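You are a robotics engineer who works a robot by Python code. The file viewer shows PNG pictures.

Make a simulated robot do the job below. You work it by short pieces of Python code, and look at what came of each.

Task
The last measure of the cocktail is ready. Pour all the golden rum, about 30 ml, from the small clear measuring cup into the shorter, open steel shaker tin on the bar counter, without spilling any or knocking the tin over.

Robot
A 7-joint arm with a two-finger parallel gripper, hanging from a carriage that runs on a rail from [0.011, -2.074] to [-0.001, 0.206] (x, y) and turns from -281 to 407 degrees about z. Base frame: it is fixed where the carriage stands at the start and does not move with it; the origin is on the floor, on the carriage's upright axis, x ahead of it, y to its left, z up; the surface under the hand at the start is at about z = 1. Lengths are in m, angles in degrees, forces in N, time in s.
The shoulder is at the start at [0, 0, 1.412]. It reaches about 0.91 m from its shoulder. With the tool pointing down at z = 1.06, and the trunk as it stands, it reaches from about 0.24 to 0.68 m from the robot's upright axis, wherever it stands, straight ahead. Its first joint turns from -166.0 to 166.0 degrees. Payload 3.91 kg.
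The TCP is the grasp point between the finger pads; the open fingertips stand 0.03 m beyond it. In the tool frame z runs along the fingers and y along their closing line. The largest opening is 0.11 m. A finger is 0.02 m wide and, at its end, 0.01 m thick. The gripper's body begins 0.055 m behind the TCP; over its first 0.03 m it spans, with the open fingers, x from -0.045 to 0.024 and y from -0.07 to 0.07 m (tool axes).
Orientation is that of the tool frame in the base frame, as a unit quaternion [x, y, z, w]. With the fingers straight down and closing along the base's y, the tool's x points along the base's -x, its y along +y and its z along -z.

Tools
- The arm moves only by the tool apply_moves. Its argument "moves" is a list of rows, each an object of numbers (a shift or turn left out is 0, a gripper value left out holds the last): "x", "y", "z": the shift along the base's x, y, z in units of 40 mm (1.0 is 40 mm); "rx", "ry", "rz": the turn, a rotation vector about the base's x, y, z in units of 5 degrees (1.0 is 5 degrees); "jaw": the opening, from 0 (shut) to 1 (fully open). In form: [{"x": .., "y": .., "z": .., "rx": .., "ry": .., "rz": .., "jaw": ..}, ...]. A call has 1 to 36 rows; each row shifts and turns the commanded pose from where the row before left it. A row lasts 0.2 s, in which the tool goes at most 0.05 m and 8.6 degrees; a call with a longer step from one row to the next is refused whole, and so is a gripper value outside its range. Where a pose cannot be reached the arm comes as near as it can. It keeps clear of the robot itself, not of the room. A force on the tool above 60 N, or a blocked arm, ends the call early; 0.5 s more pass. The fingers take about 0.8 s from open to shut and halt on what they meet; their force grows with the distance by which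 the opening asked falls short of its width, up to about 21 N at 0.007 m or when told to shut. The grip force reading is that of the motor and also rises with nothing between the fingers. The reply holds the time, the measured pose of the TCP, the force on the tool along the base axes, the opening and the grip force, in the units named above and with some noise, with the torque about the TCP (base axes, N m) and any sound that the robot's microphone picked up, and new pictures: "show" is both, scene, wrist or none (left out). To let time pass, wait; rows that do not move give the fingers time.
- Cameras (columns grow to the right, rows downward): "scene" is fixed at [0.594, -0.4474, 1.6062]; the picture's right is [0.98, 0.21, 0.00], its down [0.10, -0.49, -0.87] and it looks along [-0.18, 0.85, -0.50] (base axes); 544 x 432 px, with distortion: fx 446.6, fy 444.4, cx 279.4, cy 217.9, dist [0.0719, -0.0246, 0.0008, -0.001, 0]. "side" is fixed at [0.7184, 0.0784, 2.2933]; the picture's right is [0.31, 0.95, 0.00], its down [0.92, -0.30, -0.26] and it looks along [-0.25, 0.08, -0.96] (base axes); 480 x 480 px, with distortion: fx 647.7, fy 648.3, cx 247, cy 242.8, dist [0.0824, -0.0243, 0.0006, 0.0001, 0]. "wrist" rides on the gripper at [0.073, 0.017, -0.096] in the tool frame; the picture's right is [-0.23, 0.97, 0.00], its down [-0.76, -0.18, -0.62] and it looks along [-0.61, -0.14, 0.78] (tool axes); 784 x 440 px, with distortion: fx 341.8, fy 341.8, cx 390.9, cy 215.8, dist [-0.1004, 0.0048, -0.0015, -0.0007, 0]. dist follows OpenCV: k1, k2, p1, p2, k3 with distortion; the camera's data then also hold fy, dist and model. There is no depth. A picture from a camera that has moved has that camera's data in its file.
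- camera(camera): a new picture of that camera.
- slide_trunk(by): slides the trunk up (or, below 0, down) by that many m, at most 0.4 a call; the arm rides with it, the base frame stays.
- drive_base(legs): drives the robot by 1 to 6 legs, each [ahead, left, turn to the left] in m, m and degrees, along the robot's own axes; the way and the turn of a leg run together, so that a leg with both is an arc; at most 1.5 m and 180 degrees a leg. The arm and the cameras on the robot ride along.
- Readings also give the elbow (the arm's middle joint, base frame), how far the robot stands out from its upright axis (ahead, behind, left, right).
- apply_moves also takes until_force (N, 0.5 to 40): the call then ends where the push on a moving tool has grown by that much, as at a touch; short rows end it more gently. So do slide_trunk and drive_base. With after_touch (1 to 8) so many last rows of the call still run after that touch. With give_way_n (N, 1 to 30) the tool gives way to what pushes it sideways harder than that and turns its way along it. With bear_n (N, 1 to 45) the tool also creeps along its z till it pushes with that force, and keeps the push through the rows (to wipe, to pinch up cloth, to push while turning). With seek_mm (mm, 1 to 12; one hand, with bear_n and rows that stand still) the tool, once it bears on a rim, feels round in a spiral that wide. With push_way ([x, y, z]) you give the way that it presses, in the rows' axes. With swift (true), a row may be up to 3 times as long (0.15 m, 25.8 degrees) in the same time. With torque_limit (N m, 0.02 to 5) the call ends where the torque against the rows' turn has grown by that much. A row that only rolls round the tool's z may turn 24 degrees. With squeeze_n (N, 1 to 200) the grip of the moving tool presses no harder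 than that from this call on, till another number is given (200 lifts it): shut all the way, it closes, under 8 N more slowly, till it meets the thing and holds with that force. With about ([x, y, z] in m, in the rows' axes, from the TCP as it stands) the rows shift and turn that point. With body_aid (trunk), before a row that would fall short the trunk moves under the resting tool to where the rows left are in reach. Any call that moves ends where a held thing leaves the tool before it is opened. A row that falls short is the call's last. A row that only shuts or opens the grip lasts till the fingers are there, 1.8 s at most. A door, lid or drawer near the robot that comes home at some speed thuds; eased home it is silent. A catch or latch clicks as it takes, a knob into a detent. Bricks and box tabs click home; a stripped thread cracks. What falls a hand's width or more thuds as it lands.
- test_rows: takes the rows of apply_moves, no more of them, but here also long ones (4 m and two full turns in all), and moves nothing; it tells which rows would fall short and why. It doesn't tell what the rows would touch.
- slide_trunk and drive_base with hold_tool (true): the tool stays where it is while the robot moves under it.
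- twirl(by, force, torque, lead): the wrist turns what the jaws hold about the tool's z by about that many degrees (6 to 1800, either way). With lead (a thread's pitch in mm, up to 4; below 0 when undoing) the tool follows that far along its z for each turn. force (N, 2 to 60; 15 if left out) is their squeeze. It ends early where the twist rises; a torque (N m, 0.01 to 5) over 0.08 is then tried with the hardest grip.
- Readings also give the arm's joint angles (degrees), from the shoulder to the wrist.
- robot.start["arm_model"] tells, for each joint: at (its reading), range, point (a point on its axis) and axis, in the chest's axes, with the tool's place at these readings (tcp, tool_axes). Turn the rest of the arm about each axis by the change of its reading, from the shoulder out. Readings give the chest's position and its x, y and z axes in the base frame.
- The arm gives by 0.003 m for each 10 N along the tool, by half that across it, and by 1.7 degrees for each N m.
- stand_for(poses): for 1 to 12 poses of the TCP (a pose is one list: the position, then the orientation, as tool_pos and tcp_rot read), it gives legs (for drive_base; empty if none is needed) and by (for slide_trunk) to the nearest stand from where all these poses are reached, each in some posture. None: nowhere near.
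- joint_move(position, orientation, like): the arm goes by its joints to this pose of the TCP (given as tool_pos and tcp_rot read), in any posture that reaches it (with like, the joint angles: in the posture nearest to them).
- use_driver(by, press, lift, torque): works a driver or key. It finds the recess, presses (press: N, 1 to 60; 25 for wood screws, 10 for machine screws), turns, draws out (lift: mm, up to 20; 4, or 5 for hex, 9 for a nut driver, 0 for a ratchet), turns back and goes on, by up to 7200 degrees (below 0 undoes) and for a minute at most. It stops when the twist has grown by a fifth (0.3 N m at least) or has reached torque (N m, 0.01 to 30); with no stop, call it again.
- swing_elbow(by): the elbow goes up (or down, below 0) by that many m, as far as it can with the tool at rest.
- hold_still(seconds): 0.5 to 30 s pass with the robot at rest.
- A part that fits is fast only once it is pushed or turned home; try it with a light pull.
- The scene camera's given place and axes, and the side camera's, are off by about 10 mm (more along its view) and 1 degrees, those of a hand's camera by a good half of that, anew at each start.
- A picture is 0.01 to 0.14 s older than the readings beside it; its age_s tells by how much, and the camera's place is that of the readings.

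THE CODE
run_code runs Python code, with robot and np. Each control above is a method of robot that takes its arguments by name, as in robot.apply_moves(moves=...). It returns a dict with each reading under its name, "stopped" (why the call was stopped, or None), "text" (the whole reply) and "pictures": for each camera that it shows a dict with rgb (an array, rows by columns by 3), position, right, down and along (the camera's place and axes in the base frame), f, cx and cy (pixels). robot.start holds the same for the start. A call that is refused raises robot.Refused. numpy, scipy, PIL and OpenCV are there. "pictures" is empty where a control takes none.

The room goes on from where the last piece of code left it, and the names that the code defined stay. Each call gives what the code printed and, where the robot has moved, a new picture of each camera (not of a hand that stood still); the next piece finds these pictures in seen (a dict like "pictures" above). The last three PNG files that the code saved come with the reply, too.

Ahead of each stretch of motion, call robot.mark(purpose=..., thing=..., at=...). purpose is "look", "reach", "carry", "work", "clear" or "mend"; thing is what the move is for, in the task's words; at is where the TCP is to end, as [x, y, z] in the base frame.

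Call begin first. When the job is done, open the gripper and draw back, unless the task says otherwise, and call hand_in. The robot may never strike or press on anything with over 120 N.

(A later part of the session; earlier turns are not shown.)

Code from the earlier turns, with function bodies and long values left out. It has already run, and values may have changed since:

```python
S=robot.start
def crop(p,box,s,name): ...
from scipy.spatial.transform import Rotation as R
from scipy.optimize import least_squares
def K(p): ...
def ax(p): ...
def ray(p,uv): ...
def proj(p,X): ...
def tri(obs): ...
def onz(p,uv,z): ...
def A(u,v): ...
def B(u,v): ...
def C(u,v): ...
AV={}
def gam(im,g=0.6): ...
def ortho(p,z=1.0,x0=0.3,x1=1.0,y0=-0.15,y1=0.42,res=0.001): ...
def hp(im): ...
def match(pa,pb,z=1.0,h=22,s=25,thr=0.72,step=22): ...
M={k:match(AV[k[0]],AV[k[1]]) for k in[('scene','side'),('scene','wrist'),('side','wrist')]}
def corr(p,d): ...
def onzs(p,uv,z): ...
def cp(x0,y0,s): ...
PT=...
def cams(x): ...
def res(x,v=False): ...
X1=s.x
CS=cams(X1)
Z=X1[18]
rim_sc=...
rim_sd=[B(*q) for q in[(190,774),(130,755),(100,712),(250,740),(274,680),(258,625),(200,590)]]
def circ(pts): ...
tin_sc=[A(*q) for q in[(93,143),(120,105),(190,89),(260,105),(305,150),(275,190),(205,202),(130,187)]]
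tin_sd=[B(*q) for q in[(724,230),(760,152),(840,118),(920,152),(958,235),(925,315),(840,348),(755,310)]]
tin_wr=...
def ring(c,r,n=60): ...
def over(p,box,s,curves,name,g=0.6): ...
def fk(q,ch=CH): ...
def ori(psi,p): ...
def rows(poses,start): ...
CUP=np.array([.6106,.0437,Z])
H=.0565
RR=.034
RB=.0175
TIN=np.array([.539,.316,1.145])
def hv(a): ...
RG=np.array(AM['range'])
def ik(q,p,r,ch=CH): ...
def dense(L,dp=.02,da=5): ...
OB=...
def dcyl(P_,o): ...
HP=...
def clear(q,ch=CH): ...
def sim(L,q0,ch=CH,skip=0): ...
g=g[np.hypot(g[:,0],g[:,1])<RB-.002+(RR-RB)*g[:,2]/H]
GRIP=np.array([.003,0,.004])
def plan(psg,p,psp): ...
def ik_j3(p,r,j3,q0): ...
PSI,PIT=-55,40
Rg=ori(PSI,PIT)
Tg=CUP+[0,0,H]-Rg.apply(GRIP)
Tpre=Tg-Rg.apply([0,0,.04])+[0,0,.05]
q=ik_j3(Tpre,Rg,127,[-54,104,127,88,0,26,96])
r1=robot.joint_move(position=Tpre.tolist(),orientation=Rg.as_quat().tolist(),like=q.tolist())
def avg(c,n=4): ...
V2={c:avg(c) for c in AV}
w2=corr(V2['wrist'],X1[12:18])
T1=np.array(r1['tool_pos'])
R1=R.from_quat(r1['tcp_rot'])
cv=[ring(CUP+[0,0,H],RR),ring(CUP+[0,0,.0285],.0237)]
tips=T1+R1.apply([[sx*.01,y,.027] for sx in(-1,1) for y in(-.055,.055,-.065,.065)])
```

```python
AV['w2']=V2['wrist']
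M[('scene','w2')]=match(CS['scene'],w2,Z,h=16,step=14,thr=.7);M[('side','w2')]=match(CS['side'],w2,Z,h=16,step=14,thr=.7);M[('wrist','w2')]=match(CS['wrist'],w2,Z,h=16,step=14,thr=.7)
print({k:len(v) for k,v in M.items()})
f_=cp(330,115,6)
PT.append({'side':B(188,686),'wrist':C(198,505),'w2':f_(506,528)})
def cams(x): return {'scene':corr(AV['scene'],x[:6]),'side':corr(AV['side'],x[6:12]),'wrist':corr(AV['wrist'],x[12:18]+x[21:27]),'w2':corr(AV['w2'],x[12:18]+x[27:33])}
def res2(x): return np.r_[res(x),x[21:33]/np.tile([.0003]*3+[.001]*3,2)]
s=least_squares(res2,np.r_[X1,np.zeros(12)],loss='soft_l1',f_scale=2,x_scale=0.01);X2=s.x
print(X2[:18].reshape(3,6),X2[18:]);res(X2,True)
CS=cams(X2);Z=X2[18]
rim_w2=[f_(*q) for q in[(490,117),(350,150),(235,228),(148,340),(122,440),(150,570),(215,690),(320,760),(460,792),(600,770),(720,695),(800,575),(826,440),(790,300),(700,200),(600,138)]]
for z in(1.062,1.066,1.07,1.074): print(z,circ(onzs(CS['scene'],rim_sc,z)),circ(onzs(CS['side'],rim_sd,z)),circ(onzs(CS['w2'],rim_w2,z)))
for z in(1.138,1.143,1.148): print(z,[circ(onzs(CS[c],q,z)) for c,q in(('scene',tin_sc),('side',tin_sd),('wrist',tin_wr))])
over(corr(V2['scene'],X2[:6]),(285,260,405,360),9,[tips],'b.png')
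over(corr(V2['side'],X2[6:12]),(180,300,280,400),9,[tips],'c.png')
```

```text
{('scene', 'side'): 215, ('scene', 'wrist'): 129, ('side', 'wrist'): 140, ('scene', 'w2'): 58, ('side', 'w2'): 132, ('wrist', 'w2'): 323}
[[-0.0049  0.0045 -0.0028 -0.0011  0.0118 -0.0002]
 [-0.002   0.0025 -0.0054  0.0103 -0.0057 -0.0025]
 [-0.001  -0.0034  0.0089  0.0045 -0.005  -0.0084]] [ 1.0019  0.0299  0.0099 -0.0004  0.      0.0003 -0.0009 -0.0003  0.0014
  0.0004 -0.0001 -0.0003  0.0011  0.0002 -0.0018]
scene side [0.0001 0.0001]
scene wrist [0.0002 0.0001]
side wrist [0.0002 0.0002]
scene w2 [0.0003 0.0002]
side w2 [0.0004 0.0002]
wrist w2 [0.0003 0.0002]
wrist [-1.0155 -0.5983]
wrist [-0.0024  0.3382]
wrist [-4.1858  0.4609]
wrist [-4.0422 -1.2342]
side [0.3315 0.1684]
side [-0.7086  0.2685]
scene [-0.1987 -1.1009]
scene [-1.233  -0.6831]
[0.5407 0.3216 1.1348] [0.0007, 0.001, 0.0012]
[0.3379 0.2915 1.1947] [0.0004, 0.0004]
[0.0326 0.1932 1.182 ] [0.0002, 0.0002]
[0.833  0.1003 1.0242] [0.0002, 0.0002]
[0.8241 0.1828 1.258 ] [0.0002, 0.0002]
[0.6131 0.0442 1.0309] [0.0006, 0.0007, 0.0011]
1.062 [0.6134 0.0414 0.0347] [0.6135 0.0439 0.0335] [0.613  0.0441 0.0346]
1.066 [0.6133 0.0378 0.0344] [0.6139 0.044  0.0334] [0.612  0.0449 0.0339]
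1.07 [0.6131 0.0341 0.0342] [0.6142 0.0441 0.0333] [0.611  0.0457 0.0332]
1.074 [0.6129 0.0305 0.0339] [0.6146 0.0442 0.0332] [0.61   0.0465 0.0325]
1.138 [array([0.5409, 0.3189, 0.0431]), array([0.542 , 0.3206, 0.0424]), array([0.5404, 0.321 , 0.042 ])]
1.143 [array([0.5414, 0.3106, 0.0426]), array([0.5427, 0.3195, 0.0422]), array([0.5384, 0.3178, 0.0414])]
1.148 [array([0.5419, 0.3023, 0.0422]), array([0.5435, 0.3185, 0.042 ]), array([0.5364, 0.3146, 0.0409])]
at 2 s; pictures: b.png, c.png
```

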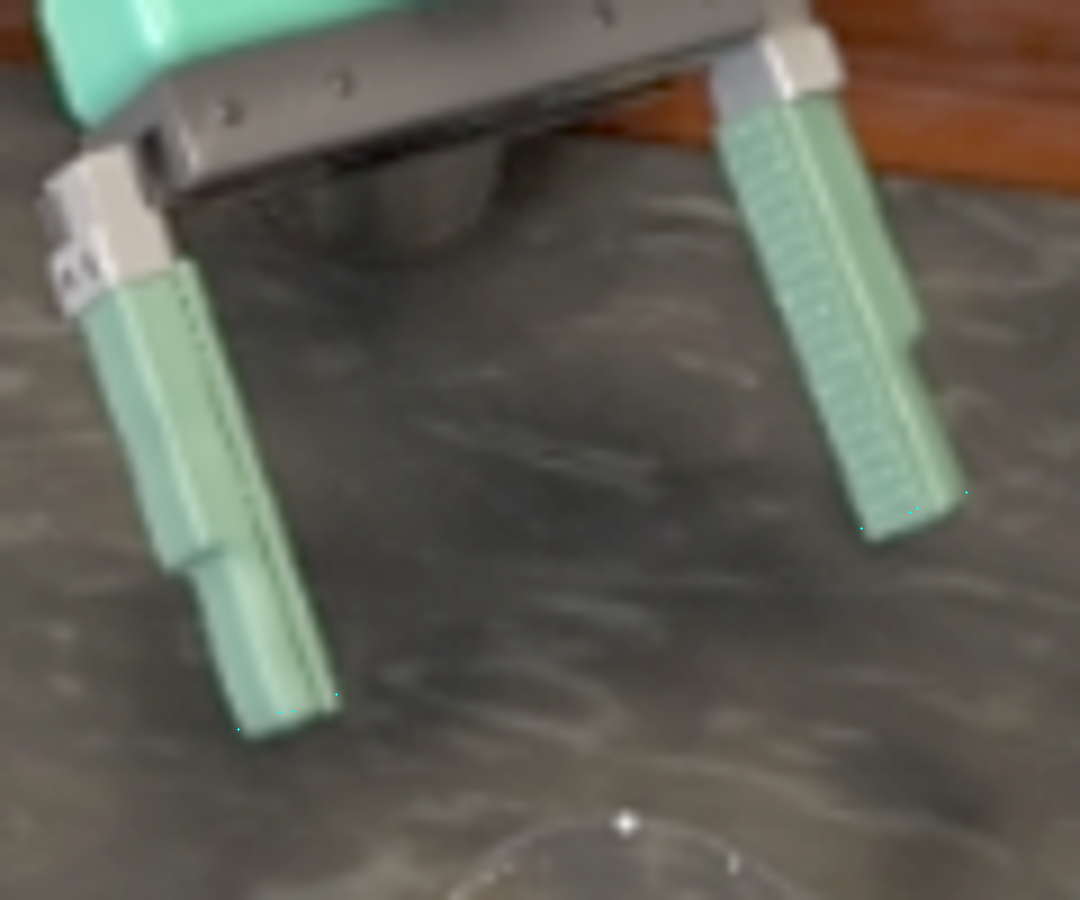

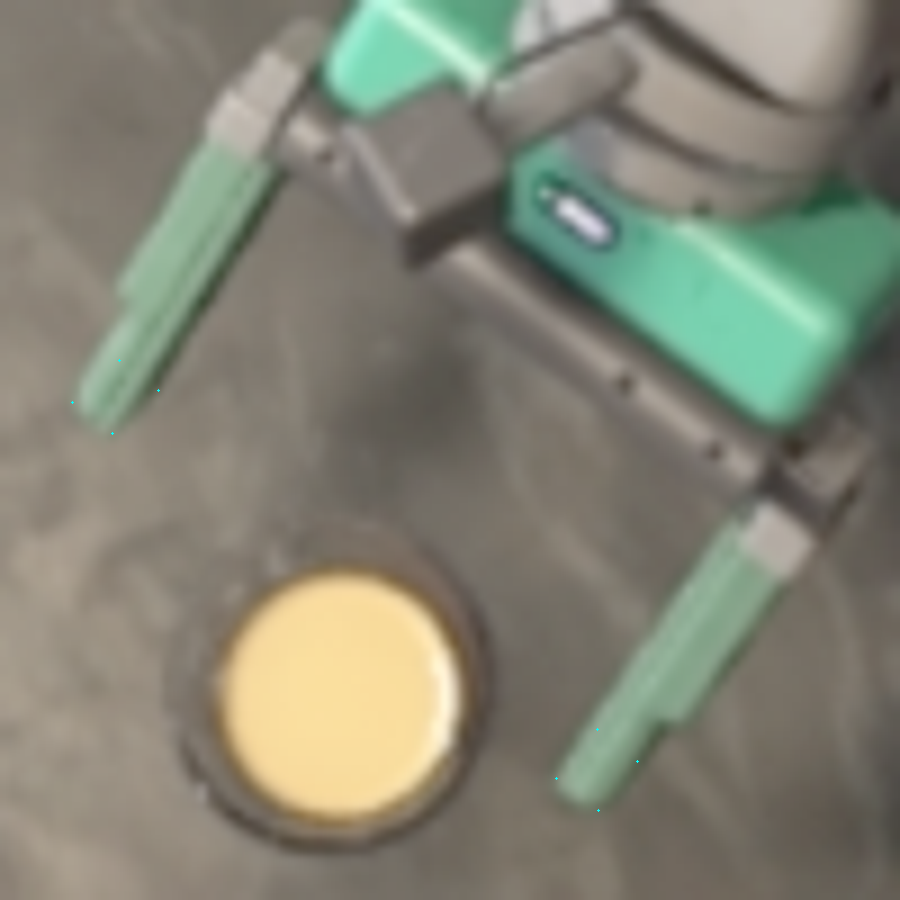

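```python
g_=cp(285,260,9);h_=cp(180,300,9)
FT2=[('scene',T1,R1,[.01,.055],g_(342,708)),('scene',T1,R1,[-.01,-.055],g_(870,544)),('scene',T1,R1,[.01,-.055],g_(925,525)),
     ('side',T1,R1,[.01,.060],h_(90,428)),('side',T1,R1,[.01,-.060],h_(570,800))]
for sf in(1e-5,.005,.015):
    def cams(x):
        d={'scene':corr(AV['scene'],x[:6]),'side':corr(AV['side'],x[6:12]),'wrist':corr(AV['wrist'],x[12:18]+x[21:27]),'w2':corr(AV['w2'],x[12:18]+x[27:33])}
        for c,i in(('scene',33),('side',34),('wrist',35),('w2',35)): d[c]['f']*=1+x[i];d[c]['fy']*=1+x[i]
        return d
    def res3(x):
        cs=cams(x)
        return np.r_[res(x),x[21:33]/np.tile([.0003]*3+[.001]*3,2),x[33:36]/sf,np.ravel([(proj(cs[c],T+Rr.apply(xy+[x[19]]))[0]-uv)/.6 for c,T,Rr,xy,uv in FT2])]
    s=least_squares(res3,np.r_[X2,0,0,0],loss='soft_l1',f_scale=2,x_scale=0.01);x=s.x;cs=cams(x)
    print(sf,s.cost,x[18:21],x[33:],x[12:18],s.fun[-10:].round(1))
    def fitring(obs,x0): return least_squares(lambda y:np.concatenate([np.linalg.norm(onzs(cs[c],q,y[2])[:,:2]-y[:2],axis=1)-y[3] for c,q in obs]),x0).x
    print('  cup',fitring([('scene',rim_sc),('side',rim_sd),('w2',rim_w2)],[.61,.04,1.06,.03]),'tin',fitring([('scene',tin_sc),('side',tin_sd),('wrist',tin_wr)],[.54,.32,1.14,.04]))
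    if sf==.005: X3=x
```

```text
1e-05 552.9160055819139 [1.0019 0.0298 0.0099] [ 0. -0.  0.] [-0.0009 -0.0034  0.0088  0.0045 -0.005  -0.0086] [ 0.   0.6 -0.5 -0.1 -0.3 -0.3 -0.6 -0.2  0.1  0.6]
  cup [0.6134 0.0435 1.0598 0.0347] tin [0.541  0.3214 1.1365 0.0426]
0.005 552.15017350105 [1.0021 0.0298 0.01  ] [ 0.0016 -0.0024  0.0019] [-0.0009 -0.0034  0.0084  0.0045 -0.0052 -0.0081] [ 0.   0.7 -0.5 -0.1 -0.3 -0.2 -0.7 -0.1  0.2  0.7]
  cup [0.6134 0.0435 1.0599 0.0347] tin [0.5412 0.3213 1.1364 0.0425]
0.015 551.8147750335793 [1.0021 0.0298 0.01  ] [ 0.0021 -0.0049  0.0021] [-0.0009 -0.0034  0.0083  0.0046 -0.0052 -0.008 ] [ 0.   0.7 -0.5 -0.1 -0.3 -0.3 -0.7 -0.1  0.2  0.8]
  cup [0.6133 0.0435 1.0599 0.0347] tin [0.5412 0.3213 1.1365 0.0425]
at 2 s; pictures: none, as the robot has not moved
```

```python
Z=1.002;CUP=np.array([.6134,.0437,Z]);H=.058;RR=.0345;TIN=np.array([.541,.3213,1.1365])
OB.update(tin=(.541,.3213,.043,1.137),bitcap=(.338,.2915,.014,1.197),bit=(.338,.2915,.032,1.14))
def cal(p,c):
    i={'scene':0,'side':1,'wrist':2}[c];q=corr(p,X3[6*i:6*i+6]);q['f']*=1+X3[33+i];q['fy']*=1+X3[33+i];return q
GRIP=np.array([.003,0,.005])
Tg=CUP+[0,0,H]-Rg.apply(GRIP)
cur=(Tpre,Rg)
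def go(poses,jaw=None,**kw):
    global cur
    rw=rows(poses,cur)
    if jaw is not None:
        for x,j in zip(rw,np.broadcast_to(jaw,len(rw))): x['jaw']=float(j)
    r=robot.apply_moves(moves=rw,**kw);cur=poses[-1]
    print(r['text']);print('err',np.array(r['tool_pos'])-cur[0],(R.from_quat(r['tcp_rot'])*cur[1].inv()).as_rotvec(degrees=True))
    return r
def ease(n): t=np.arange(1,n+1)/n;return t*t*(3-2*t)
r2=go([(Tpre+(Tg-Tpre)*f,Rg) for f in ease(7)])
```

```text
time_s: 4.0
tool_pos: [0.6107, 0.0494, 1.06]
tcp_rot: [0.803, -0.419, 0.376, 0.196]
wrist_force: [0.5, -0.3, 0.1]
moment: [0.0, 0.0, 0.0]
opening: 0.1102
finger_force: 0.1
joint angles: [-51.0, 90.1, 127.0, 78.0, 9.5, 24.6, 91.0]
elbow: [0.2481, 0.2577, 1.3889]
joints allow a turn about the tool's z of: [110.0, -290.0]
trunk travel left (down, up): [-0.414, 0.166]
robot x, y, heading: [-0.0033, 0.0025, -0.1]
stands out: [0.68, 0.1, 0.337, 0.1]
chest position: [0.0007, -0.0, 1.4116]
chest axes: [[1.0, 0.0, 0.0], [0.0, 1.0, 0.0], [0.0, 0.0, 1.0]]
err [ 0.0006  0.001  -0.0009] [-0.1314 -0.1136 -0.1022]
at 4 s; pictures: scene, wrist, side
```

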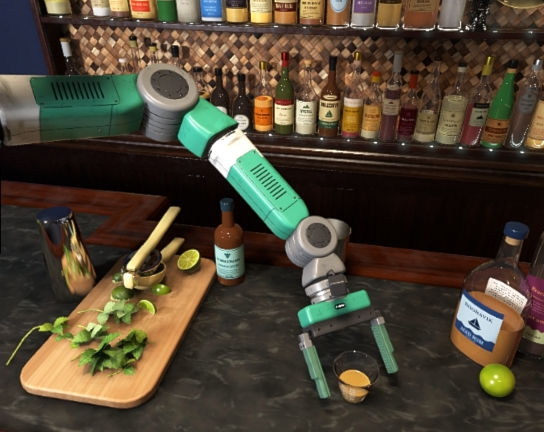

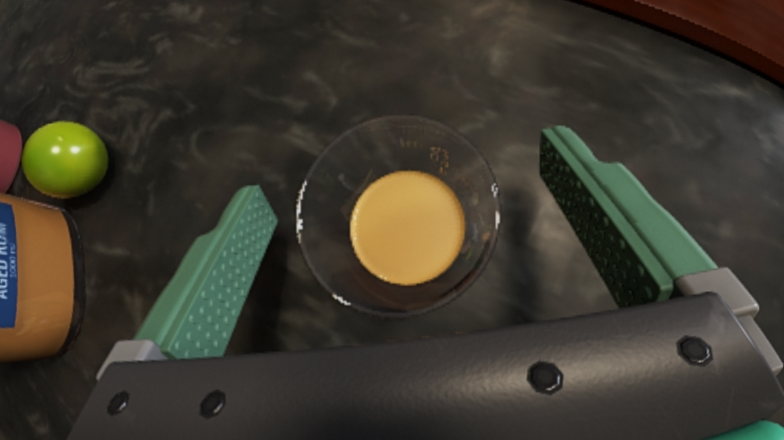

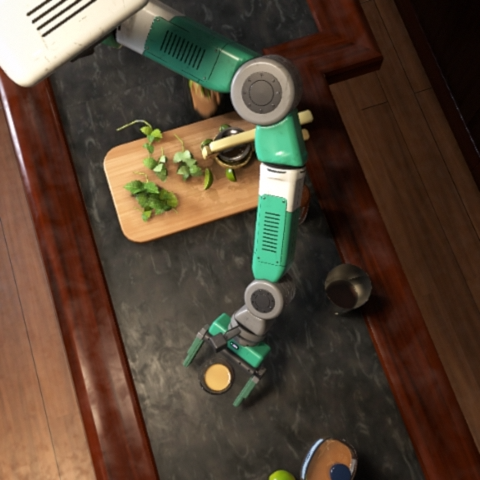

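```python
V3={c:cal(avg(c),c) for c in('scene','side','wrist')}
T2=np.array(r2['tool_pos']);R2=R.from_quat(r2['tcp_rot'])
cv=[ring(CUP+[0,0,H],RR),ring(CUP+[0,0,.029],.024)]
over(V3['wrist'],(230,100,580,330),4,cv,'a.png')
tips=T2+R2.apply([[sx*.01,y,.03] for sx in(-1,1) for y in(-.055,.055,-.065,.065)])
over(V3['scene'],(290,310,410,415),9,cv+[tips],'b.png')
print(R2.inv().apply(CUP+[0,0,H]-T2))
```

```text
[0.004  0.001  0.0048]
at 4 s; pictures: a.png, b.png
```

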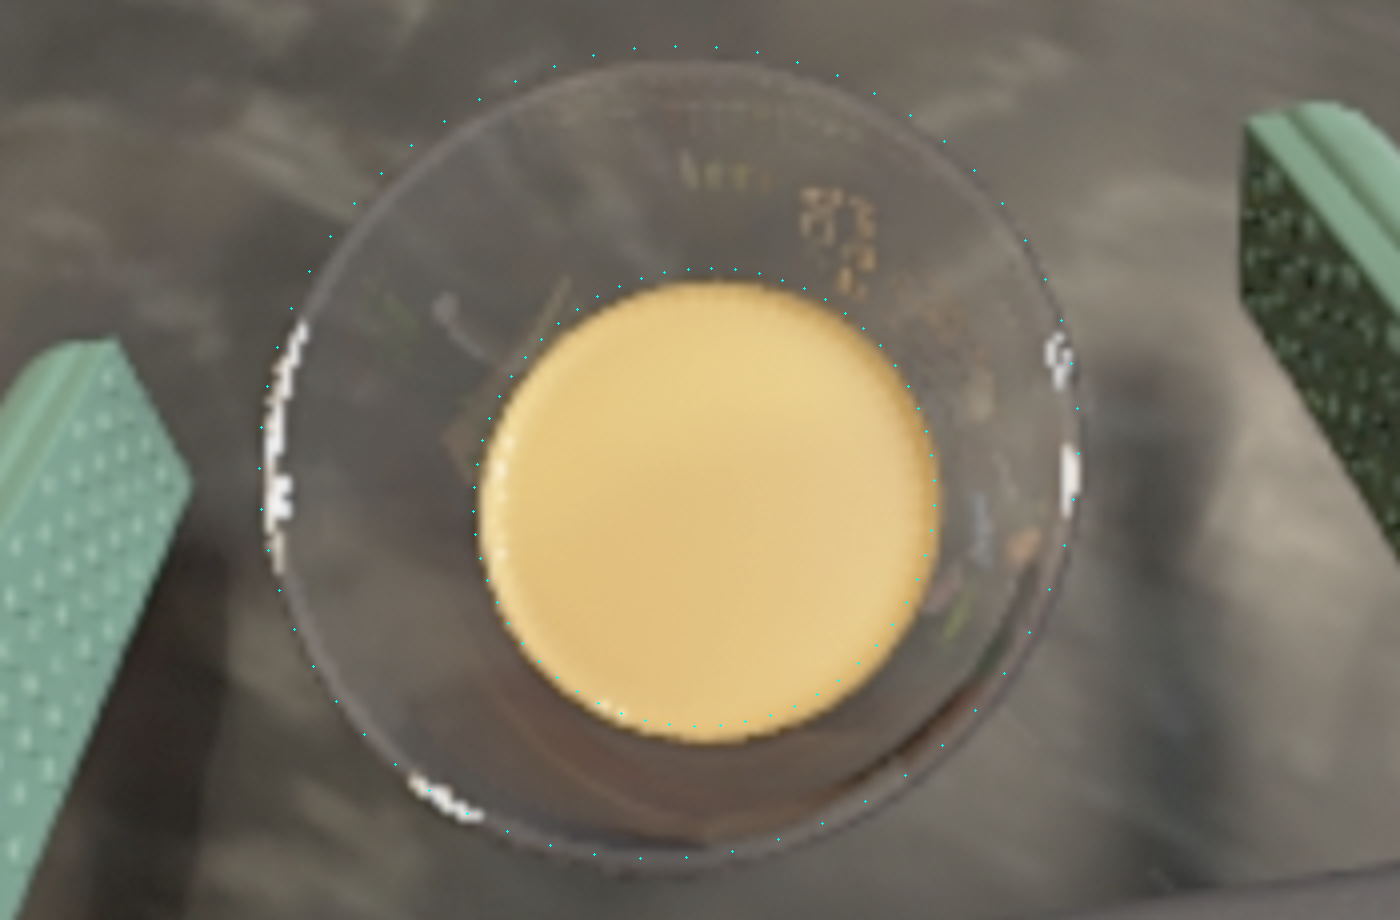

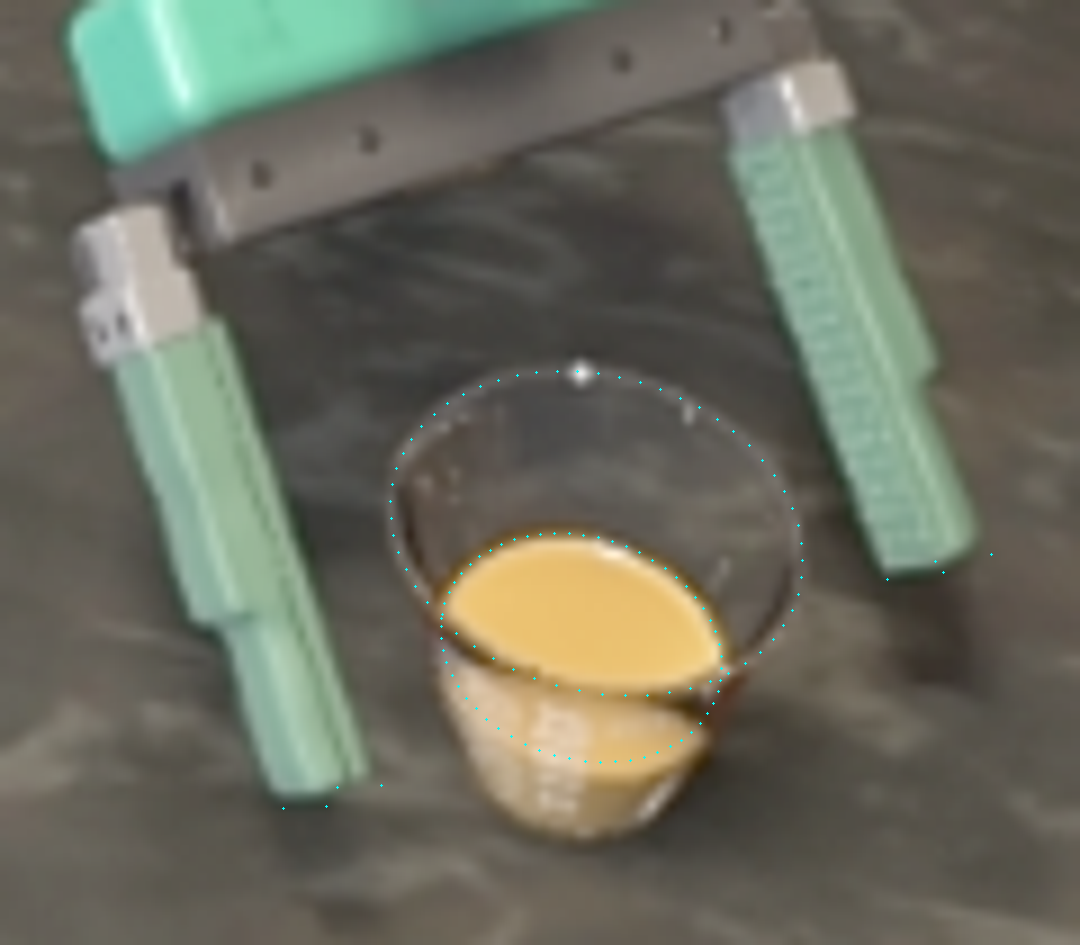

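```python
r3=go([cur,cur],jaw=0,squeeze_n=15)
```

```text
time_s: 6.0
tool_pos: [0.6108, 0.0494, 1.06]
tcp_rot: [0.803, -0.419, 0.376, 0.196]
wrist_force: [0.1, 0.1, 0.6]
mean force: [0.04, -0.04, 0.06]
moment: [0.01, -0.02, 0.04]
opening: 0.0674
finger_force: 13.4
joint angles: [-51.0, 90.1, 127.0, 78.0, 9.5, 24.6, 91.0]
elbow: [0.2481, 0.2577, 1.3889]
joints allow a turn about the tool's z of: [110.0, -290.0]
trunk travel left (down, up): [-0.414, 0.166]
robot x, y, heading: [-0.0033, 0.0025, -0.1]
stands out: [0.662, 0.1, 0.337, 0.1]
chest position: [0.0007, -0.0, 1.4116]
chest axes: [[1.0, 0.0, 0.0], [0.0, 1.0, 0.0], [0.0, 0.0, 1.0]]
err [ 0.0007  0.001  -0.0009] [-0.1314 -0.1136 -0.1022]
at 6 s; pictures: scene, wrist, side
```

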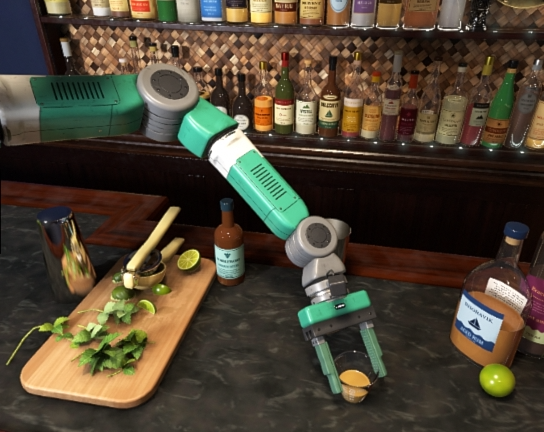

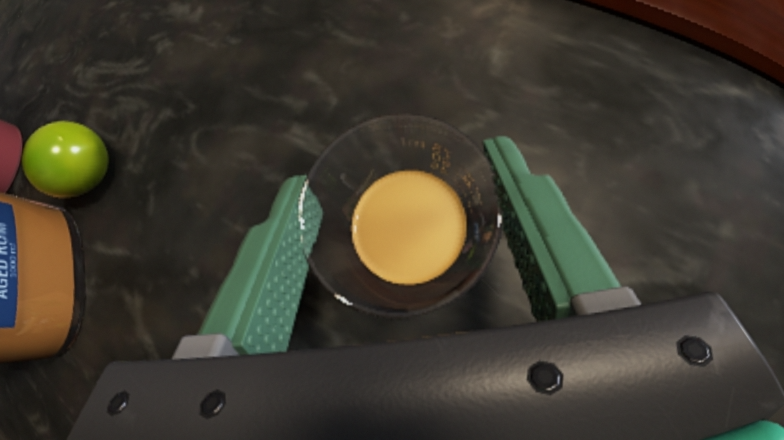

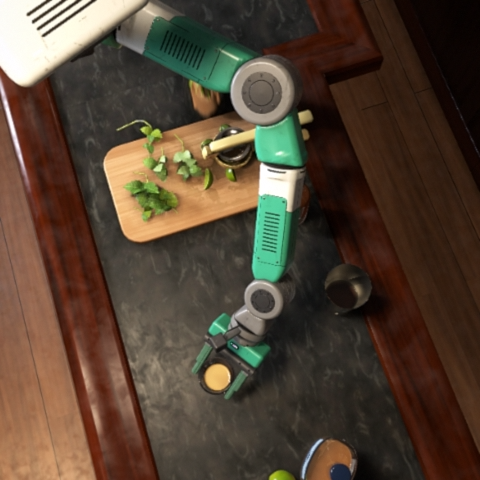

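```python
W3=cal(avg('wrist'),'wrist')
RIMC=np.array([.003,0,.004])
up_t=Rg.inv().apply([0,0,1]);fw_t=Rg.inv().apply(hv(PSI))
lip_t=RIMC+RR*fw_t
cup_t=RIMC+Rg.inv().apply(np.vstack([ring([0,0,h-H],RB+(RR-RB)*h/H) for h in np.linspace(0,H,20)]+[ring([0,0,-H],r_) for r_ in(.004,.008,.013)]))
fing=np.array([[x,y,z] for x in(-.01,.01) for y in(-.048,-.034,.034,.048) for z in np.linspace(-.05,.03,10)])
from scipy.interpolate import PchipInterpolator
lipz=PchipInterpolator([0,20,40,55,75,90,120],[.082,.068,.043,.027,.015,.013,.013])
def pourpose(th):
    Rt=ori(PSI,PIT+th);lip=TIN-.007*hv(PSI)+[0,0,float(lipz(th))]
    return lip-Rt.apply(lip_t),Rt
def bez(Pp,t):
    from math import comb
    n=len(Pp)-1;return sum(comb(n,i)*t**i*(1-t)**(n-i)*np.array(p) for i,p in enumerate(Pp))
def arcl(Pp,fs):
    ts=np.linspace(0,1,400);c=np.array([bez(Pp,t) for t in ts]);s=np.r_[0,np.cumsum(np.linalg.norm(np.diff(c,axis=0),axis=1))]
    return [bez(Pp,np.interp(f*s[-1],s,ts)) for f in fs]
Te=pourpose(20)[0]
BZ=[Tg,Tg+[0,0,.15],np.r_[Tg[:2]+.1*(Te-Tg)[:2],1.235],np.r_[Tg[:2]+.6*(Te-Tg)[:2],1.235],Te]
fs=ease(18)
def sm(t): t=np.clip(t,0,1);return t*t*(3-2*t)
carry=[(p,ori(PSI,PIT+20*sm((i+1-10)/8))) for i,p in enumerate(arcl(BZ,fs))]
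def gap(P_):
    T,Rt=P_;return [round(float(np.linalg.norm((T+Rt.apply(o))[:,None]-ring(TIN,.043,120)[None],axis=2).min()),3) for o in(cup_t,fing,HP)]
for c in carry: print(c[0],gap(c))
for th in(30,40,45,50,60,70,80,95,110):print(th,gap(pourpose(th)))
L=carry+[pourpose(t) for t in range(30,111,10)]
sim(L,r3['joint angles'])
print(robot.test_rows(moves=rows(L,cur))['text'])
```

```text
[0.6101 0.0484 1.0648] [0.221, 0.188, 0.122]
[0.6101 0.0485 1.0759] [0.217, 0.185, 0.12]
[0.6099 0.0491 1.0932] [0.212, 0.182, 0.119]
[0.6094 0.0508 1.1159] [0.207, 0.179, 0.121]
[0.608  0.0553 1.1427] [0.202, 0.177, 0.123]
[0.6048 0.0657 1.1715] [0.194, 0.174, 0.126]
[0.5986 0.0862 1.197 ] [0.179, 0.166, 0.126]
[0.5895 0.1158 1.2137] [0.154, 0.151, 0.117]
[0.5793 0.1493 1.2226] [0.123, 0.134, 0.104]
[0.5688 0.1837 1.2267] [0.09, 0.114, 0.098]
[0.5585 0.2175 1.2279] [0.059, 0.093, 0.101]
[0.5487 0.2495 1.2275] [0.036, 0.072, 0.104]
[0.5397 0.279  1.226 ] [0.03, 0.061, 0.106]
[0.5317 0.305  1.2241] [0.029, 0.058, 0.112]
[0.5251 0.3266 1.222 ] [0.029, 0.055, 0.116]
[0.5201 0.3432 1.2201] [0.024, 0.053, 0.121]
[0.5169 0.3537 1.2188] [0.02, 0.052, 0.125]
[0.5158 0.3574 1.2183] [0.019, 0.051, 0.127]
30 [0.016, 0.046, 0.126]
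40 [0.016, 0.039, 0.122]
45 [0.015, 0.036, 0.12]
50 [0.015, 0.032, 0.117]
60 [0.014, 0.026, 0.107]
70 [0.014, 0.023, 0.096]
80 [0.018, 0.022, 0.087]
95 [0.025, 0.025, 0.072]
110 [0.029, 0.027, 0.059]
   [-51.  91. 127.  79.   9.  25.  91.] err 0.000 dq 1 (np.float64(0.059), 'tin') [0.25 0.26 1.39]
   [-51.  92. 127.  80.   9.  25.  90.] err 0.000 dq 1 (np.float64(0.065), 'tin') [0.25 0.26 1.4 ]
   [-52.  95. 127.  81.   9.  25.  89.] err 0.000 dq 2 (np.float64(0.075), 'tin') [0.24 0.26 1.42]
   [-53.  97. 126.  83.   8.  25.  87.] err 0.000 dq 1 (np.float64(0.082), 'tin') [0.24 0.26 1.44]
   [-54. 101. 126.  85.   7.  26.  86.] err 0.000 dq 2 (np.float64(0.096), 'tin') [0.23 0.27 1.46]
   [-55. 104. 125.  87.   7.  28.  85.] err 0.000 dq 2 (np.float64(0.11), 'tin') [0.23 0.27 1.48]
   [-58. 107. 123.  87.   6.  31.  85.] err 0.000 dq 2 (np.float64(0.118), 'tin') [0.21 0.28 1.49]
   [-61. 108. 122.  87.   6.  35.  85.] err 0.000 dq 2 (np.float64(0.117), 'tin') [0.19 0.29 1.5 ]
   [-64. 108. 122.  86.   6.  39.  87.] err 0.000 dq 2 (np.float64(0.104), 'tin') [0.18 0.3  1.5 ]
   [-67. 108. 122.  83.   6.  43.  89.] err 0.000 dq 2 (np.float64(0.097), 'tin') [0.16 0.3  1.5 ]
   [-69. 108. 122.  80.   7.  47.  90.] err 0.000 dq 2 (np.float64(0.098), 'tin') [0.15 0.31 1.5 ]
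   [-70. 108. 123.  77.   8.  51.  91.] err 0.000 dq 2 (np.float64(0.1), 'tin') [0.15 0.31 1.5 ]
   [-70. 109. 125.  74.   9.  54.  91.] err 0.000 dq 2 (np.float64(0.103), 'tin') [0.15 0.31 1.51]
   [-69. 109. 127.  70.  11.  57.  91.] err 0.000 dq 2 (np.float64(0.101), 'bitcap') [0.15 0.31 1.51]
   [-68. 110. 129.  68.  13.  59.  91.] err 0.000 dq 1 (np.float64(0.101), 'bitcap') [0.15 0.31 1.51]
   [-67. 110. 131.  65.  14.  61.  90.] err 0.000 dq 2 (np.float64(0.105), 'bitcap') [0.16 0.3  1.51]
   [-67. 111. 132.  64.  16.  62.  90.] err 0.000 dq 1 (np.float64(0.108), 'bitcap') [0.16 0.3  1.51]
   [-67. 111. 132.  63.  16.  62.  90.] err 0.000 dq 0 (np.float64(0.109), 'bitcap') [0.16 0.3  1.51]
   [-62. 114. 137.  65.  22.  60.  84.] err 0.000 dq 2 (np.float64(0.11), 'bitcap') [0.18 0.29 1.53]
   [-57. 116. 140.  66.  29.  60.  77.] err 0.000 dq 3 (np.float64(0.111), 'bitcap') [0.2  0.27 1.54]
   [-52. 116. 143.  66.  38.  61.  69.] err 0.000 dq 3 (np.float64(0.112), 'bitcap') [0.22 0.25 1.54]
   [-48. 116. 145.  65.  46.  65.  61.] err 0.000 dq 3 (np.float64(0.106), 'tin') [0.24 0.23 1.54]
   [-43. 114. 146.  63.  55.  71.  55.] err 0.000 dq 3 (np.float64(0.096), 'tin') [0.26 0.22 1.53]
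   [-39. 111. 147.  60.  63.  78.  50.] err 0.000 dq 4 (np.float64(0.086), 'tin') [0.28 0.2  1.51]
   [-34. 108. 147.  56.  70.  85.  48.] err 0.000 dq 3 (np.float64(0.076), 'tin') [0.3  0.18 1.49]
   [-30. 103. 147.  50.  77.  93.  47.] err 0.000 dq 4 (np.float64(0.067), 'tin') [0.32 0.16 1.46]
   [-26.  97. 147.  43.  85. 101.  48.] err 0.000 dq 3 (np.float64(0.059), 'tin') [0.33 0.14 1.43]
every row is in reach
at 6 s; pictures: scene, wrist, side
```

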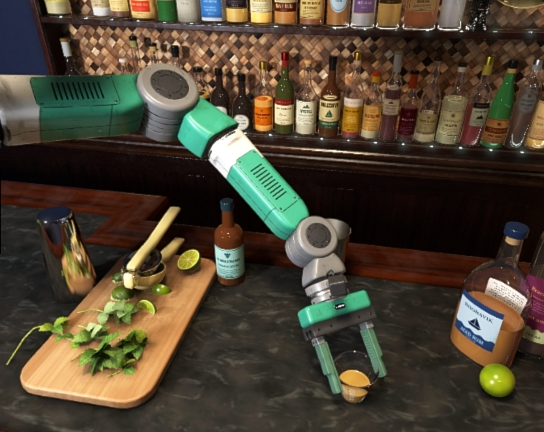

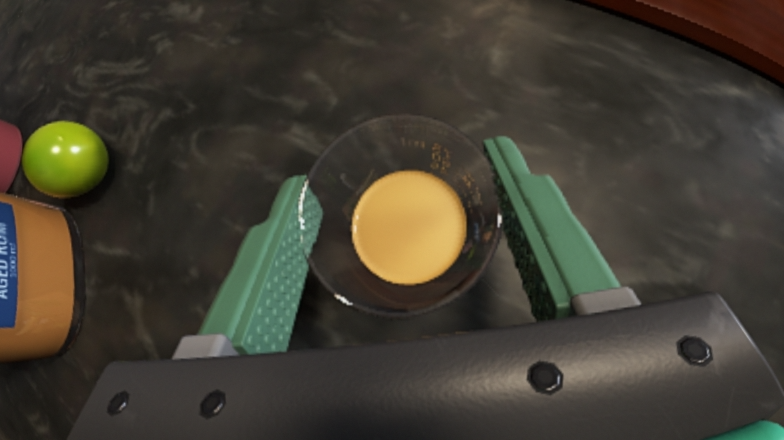

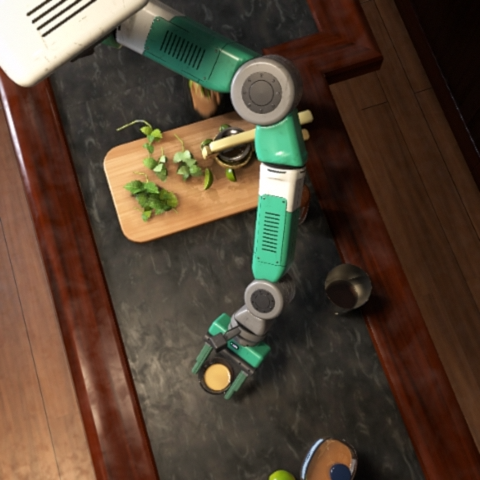

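```python
robot.mark(purpose='carry',thing='small clear measuring cup with the rum',at=Te.tolist())
r4=go(carry)
V4={c:cal(avg(c),c) for c in('scene','side','wrist')}
def show(V,r):
    T=np.array(r['tool_pos']);Rr=R.from_quat(r['tcp_rot'])
    lip=T+Rr.apply(lip_t)
    cv=[T+Rr.apply(RIMC+Rg.inv().apply(ring([0,0,0],RR))),T+Rr.apply(RIMC+Rg.inv().apply(ring([0,0,-H],RB,30))),ring(TIN,.0425),np.linspace(lip,[lip[0],lip[1],TIN[2]],10)]
    over(V['wrist'],(200,0,620,340),3,cv,'a.png');over(V['scene'],(275,130,395,300),6,cv,'b.png');over(V['side'],(300,225,410,335),8,cv,'c.png')
show(V4,r4)
```

```text
time_s: 10.0
tool_pos: [0.5165, 0.3565, 1.2179]
tcp_rot: [0.857, -0.447, 0.229, 0.118]
wrist_force: [-0.8, 1.3, -0.6]
moment: [0.01, -0.01, 0.0]
opening: 0.0674
finger_force: 13.5
joint angles: [-70.3, 105.8, 121.1, 63.5, 28.9, 64.4, 83.7]
elbow: [0.1481, 0.3161, 1.4879]
joints allow a turn about the tool's z of: [100.0, -270.0]
trunk travel left (down, up): [-0.414, 0.166]
robot x, y, heading: [-0.0033, 0.0025, -0.1]
stands out: [0.565, 0.094, 0.505, 0.094]
chest position: [0.0006, -0.0001, 1.4117]
chest axes: [[1.0, 0.0, -0.0001], [0.0, 1.0, -0.0001], [0.0001, 0.0001, 1.0]]
err [ 0.0007 -0.0009 -0.0004] [ 0.2064 -0.0285 -0.054 ]
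at 10 s; pictures: scene, wrist, side, a.png, b.png, c.png
```

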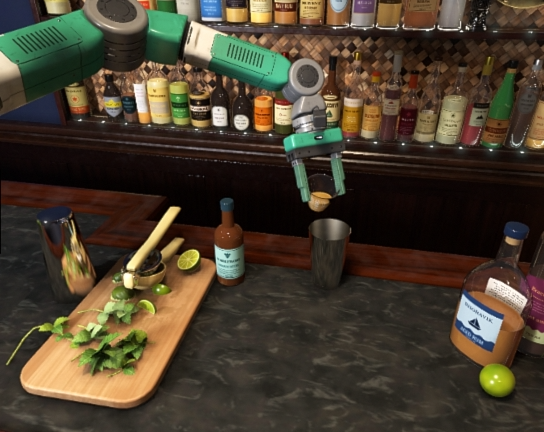

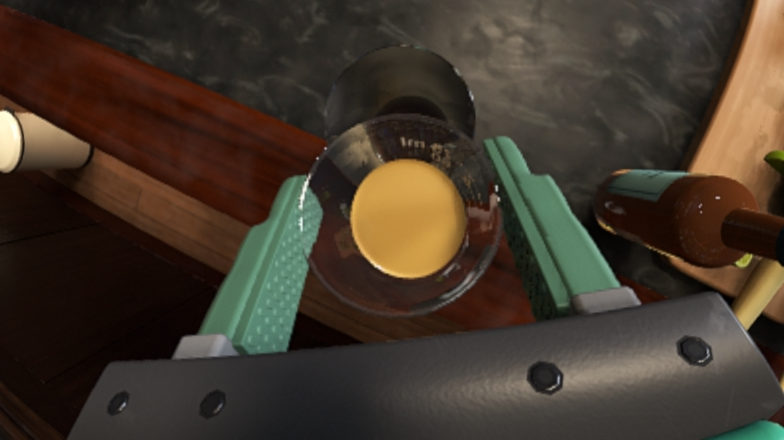

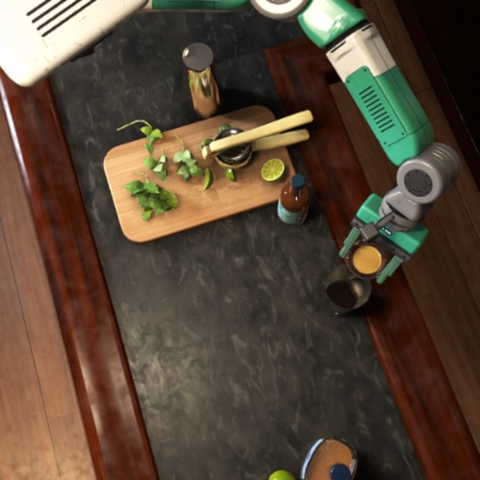

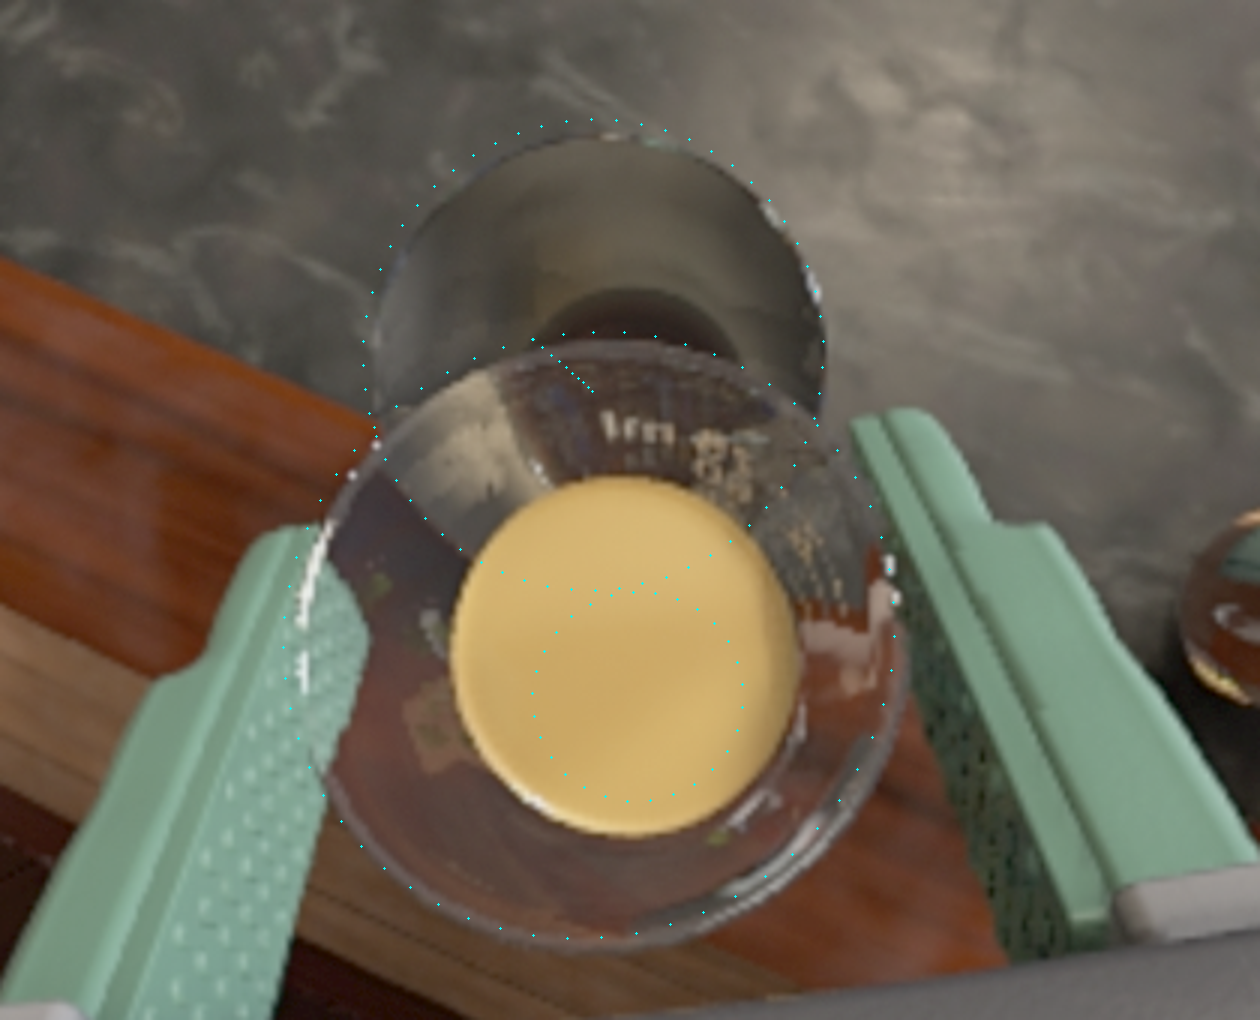

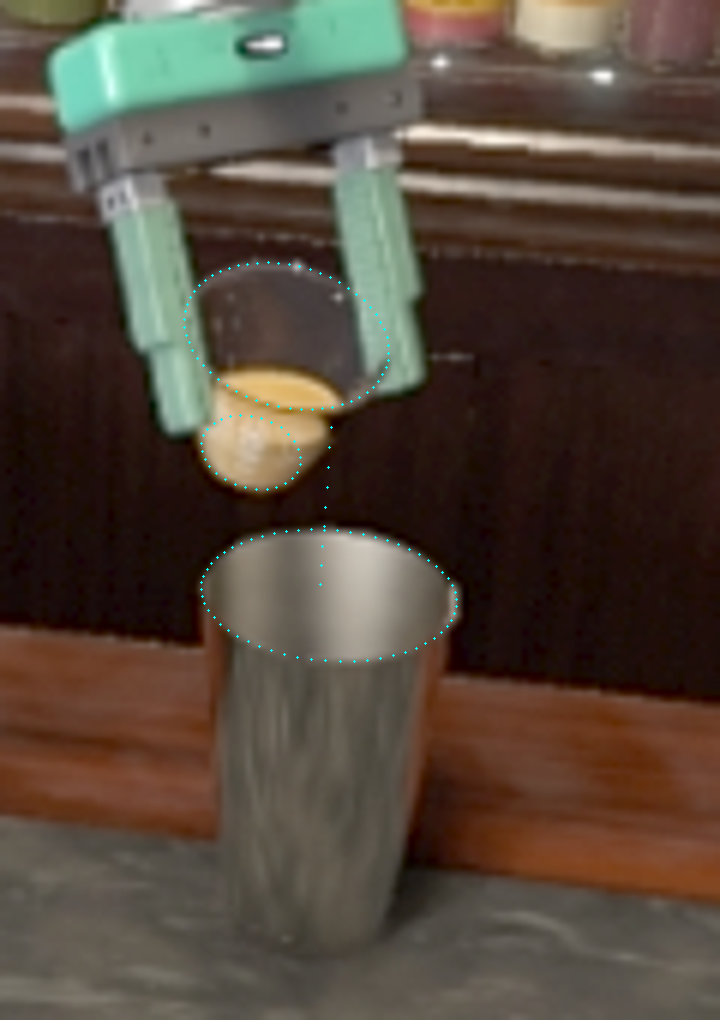

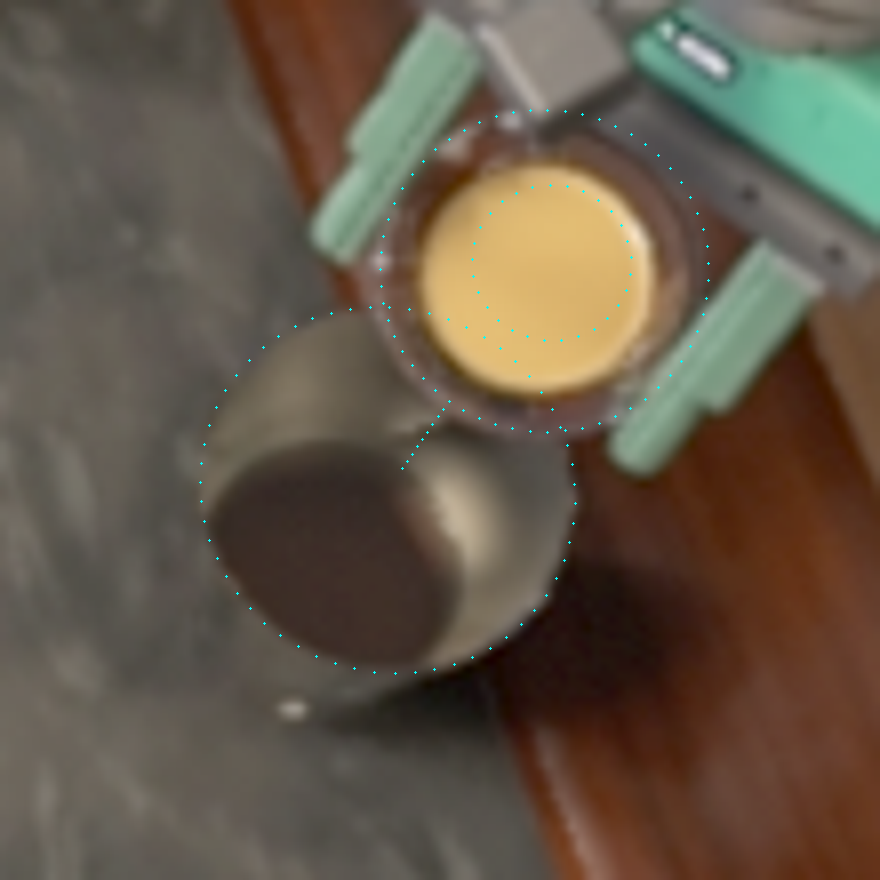

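```python
prof=PchipInterpolator([-.2,0,.4,1.2,4.0,5.0,5.6,5.8],[20,20,25,42,78,101,108,108])
ths=prof(np.arange(1,29)*.2);print(ths.round(1))
pour=[pourpose(float(t)) for t in ths]+[pourpose(108.)]*6
tt=robot.test_rows(moves=rows(pour,cur))['text'];print(tt)
if tt.startswith('every row'):
    robot.mark(purpose='work',thing='pour the rum into the shorter, open steel shaker tin',at=pour[-1][0].tolist())
    r5=go(pour)
    V5={c:cal(avg(c,2),c) for c in('scene','side','wrist')}
    show(V5,r5)
```

```text
[ 21.7  25.   28.7  33.4  38.   42.   45.2  48.1  50.7  53.2  55.5  57.7
  59.8  62.   64.2  66.6  69.   71.8  74.7  78.   82.1  87.1  92.4  97.2
 101.  104.2 106.9 108. ]
every row is in reach
time_s: 16.8
tool_pos: [0.5446, 0.3167, 1.1867]
tcp_rot: [0.777, -0.404, -0.427, -0.223]
wrist_force: [-0.2, -0.3, -0.1]
mean force: [0.09, -0.1, -0.36]
moment: [-0.03, 0.02, 0.02]
opening: 0.0673
finger_force: 13.5
joint angles: [-30.8, 96.0, 134.8, 44.8, 94.8, 104.1, 47.9]
elbow: [0.3209, 0.1595, 1.423]
joints allow a turn about the tool's z of: [120.0, -220.0]
trunk travel left (down, up): [-0.414, 0.166]
robot x, y, heading: [-0.0033, 0.0025, -0.1]
stands out: [0.706, 0.097, 0.367, 0.097]
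chest position: [-0.0002, -0.0001, 1.4085]
chest axes: [[1.0, 0.0, 0.0], [0.0, 1.0, 0.0], [0.0, 0.0, 1.0]]
err [ 0.0005 -0.0001 -0.0003] [-0.2549 -0.2854  0.0074]
at 17 s; pictures: scene, wrist, side, a.png, b.png, c.png
```

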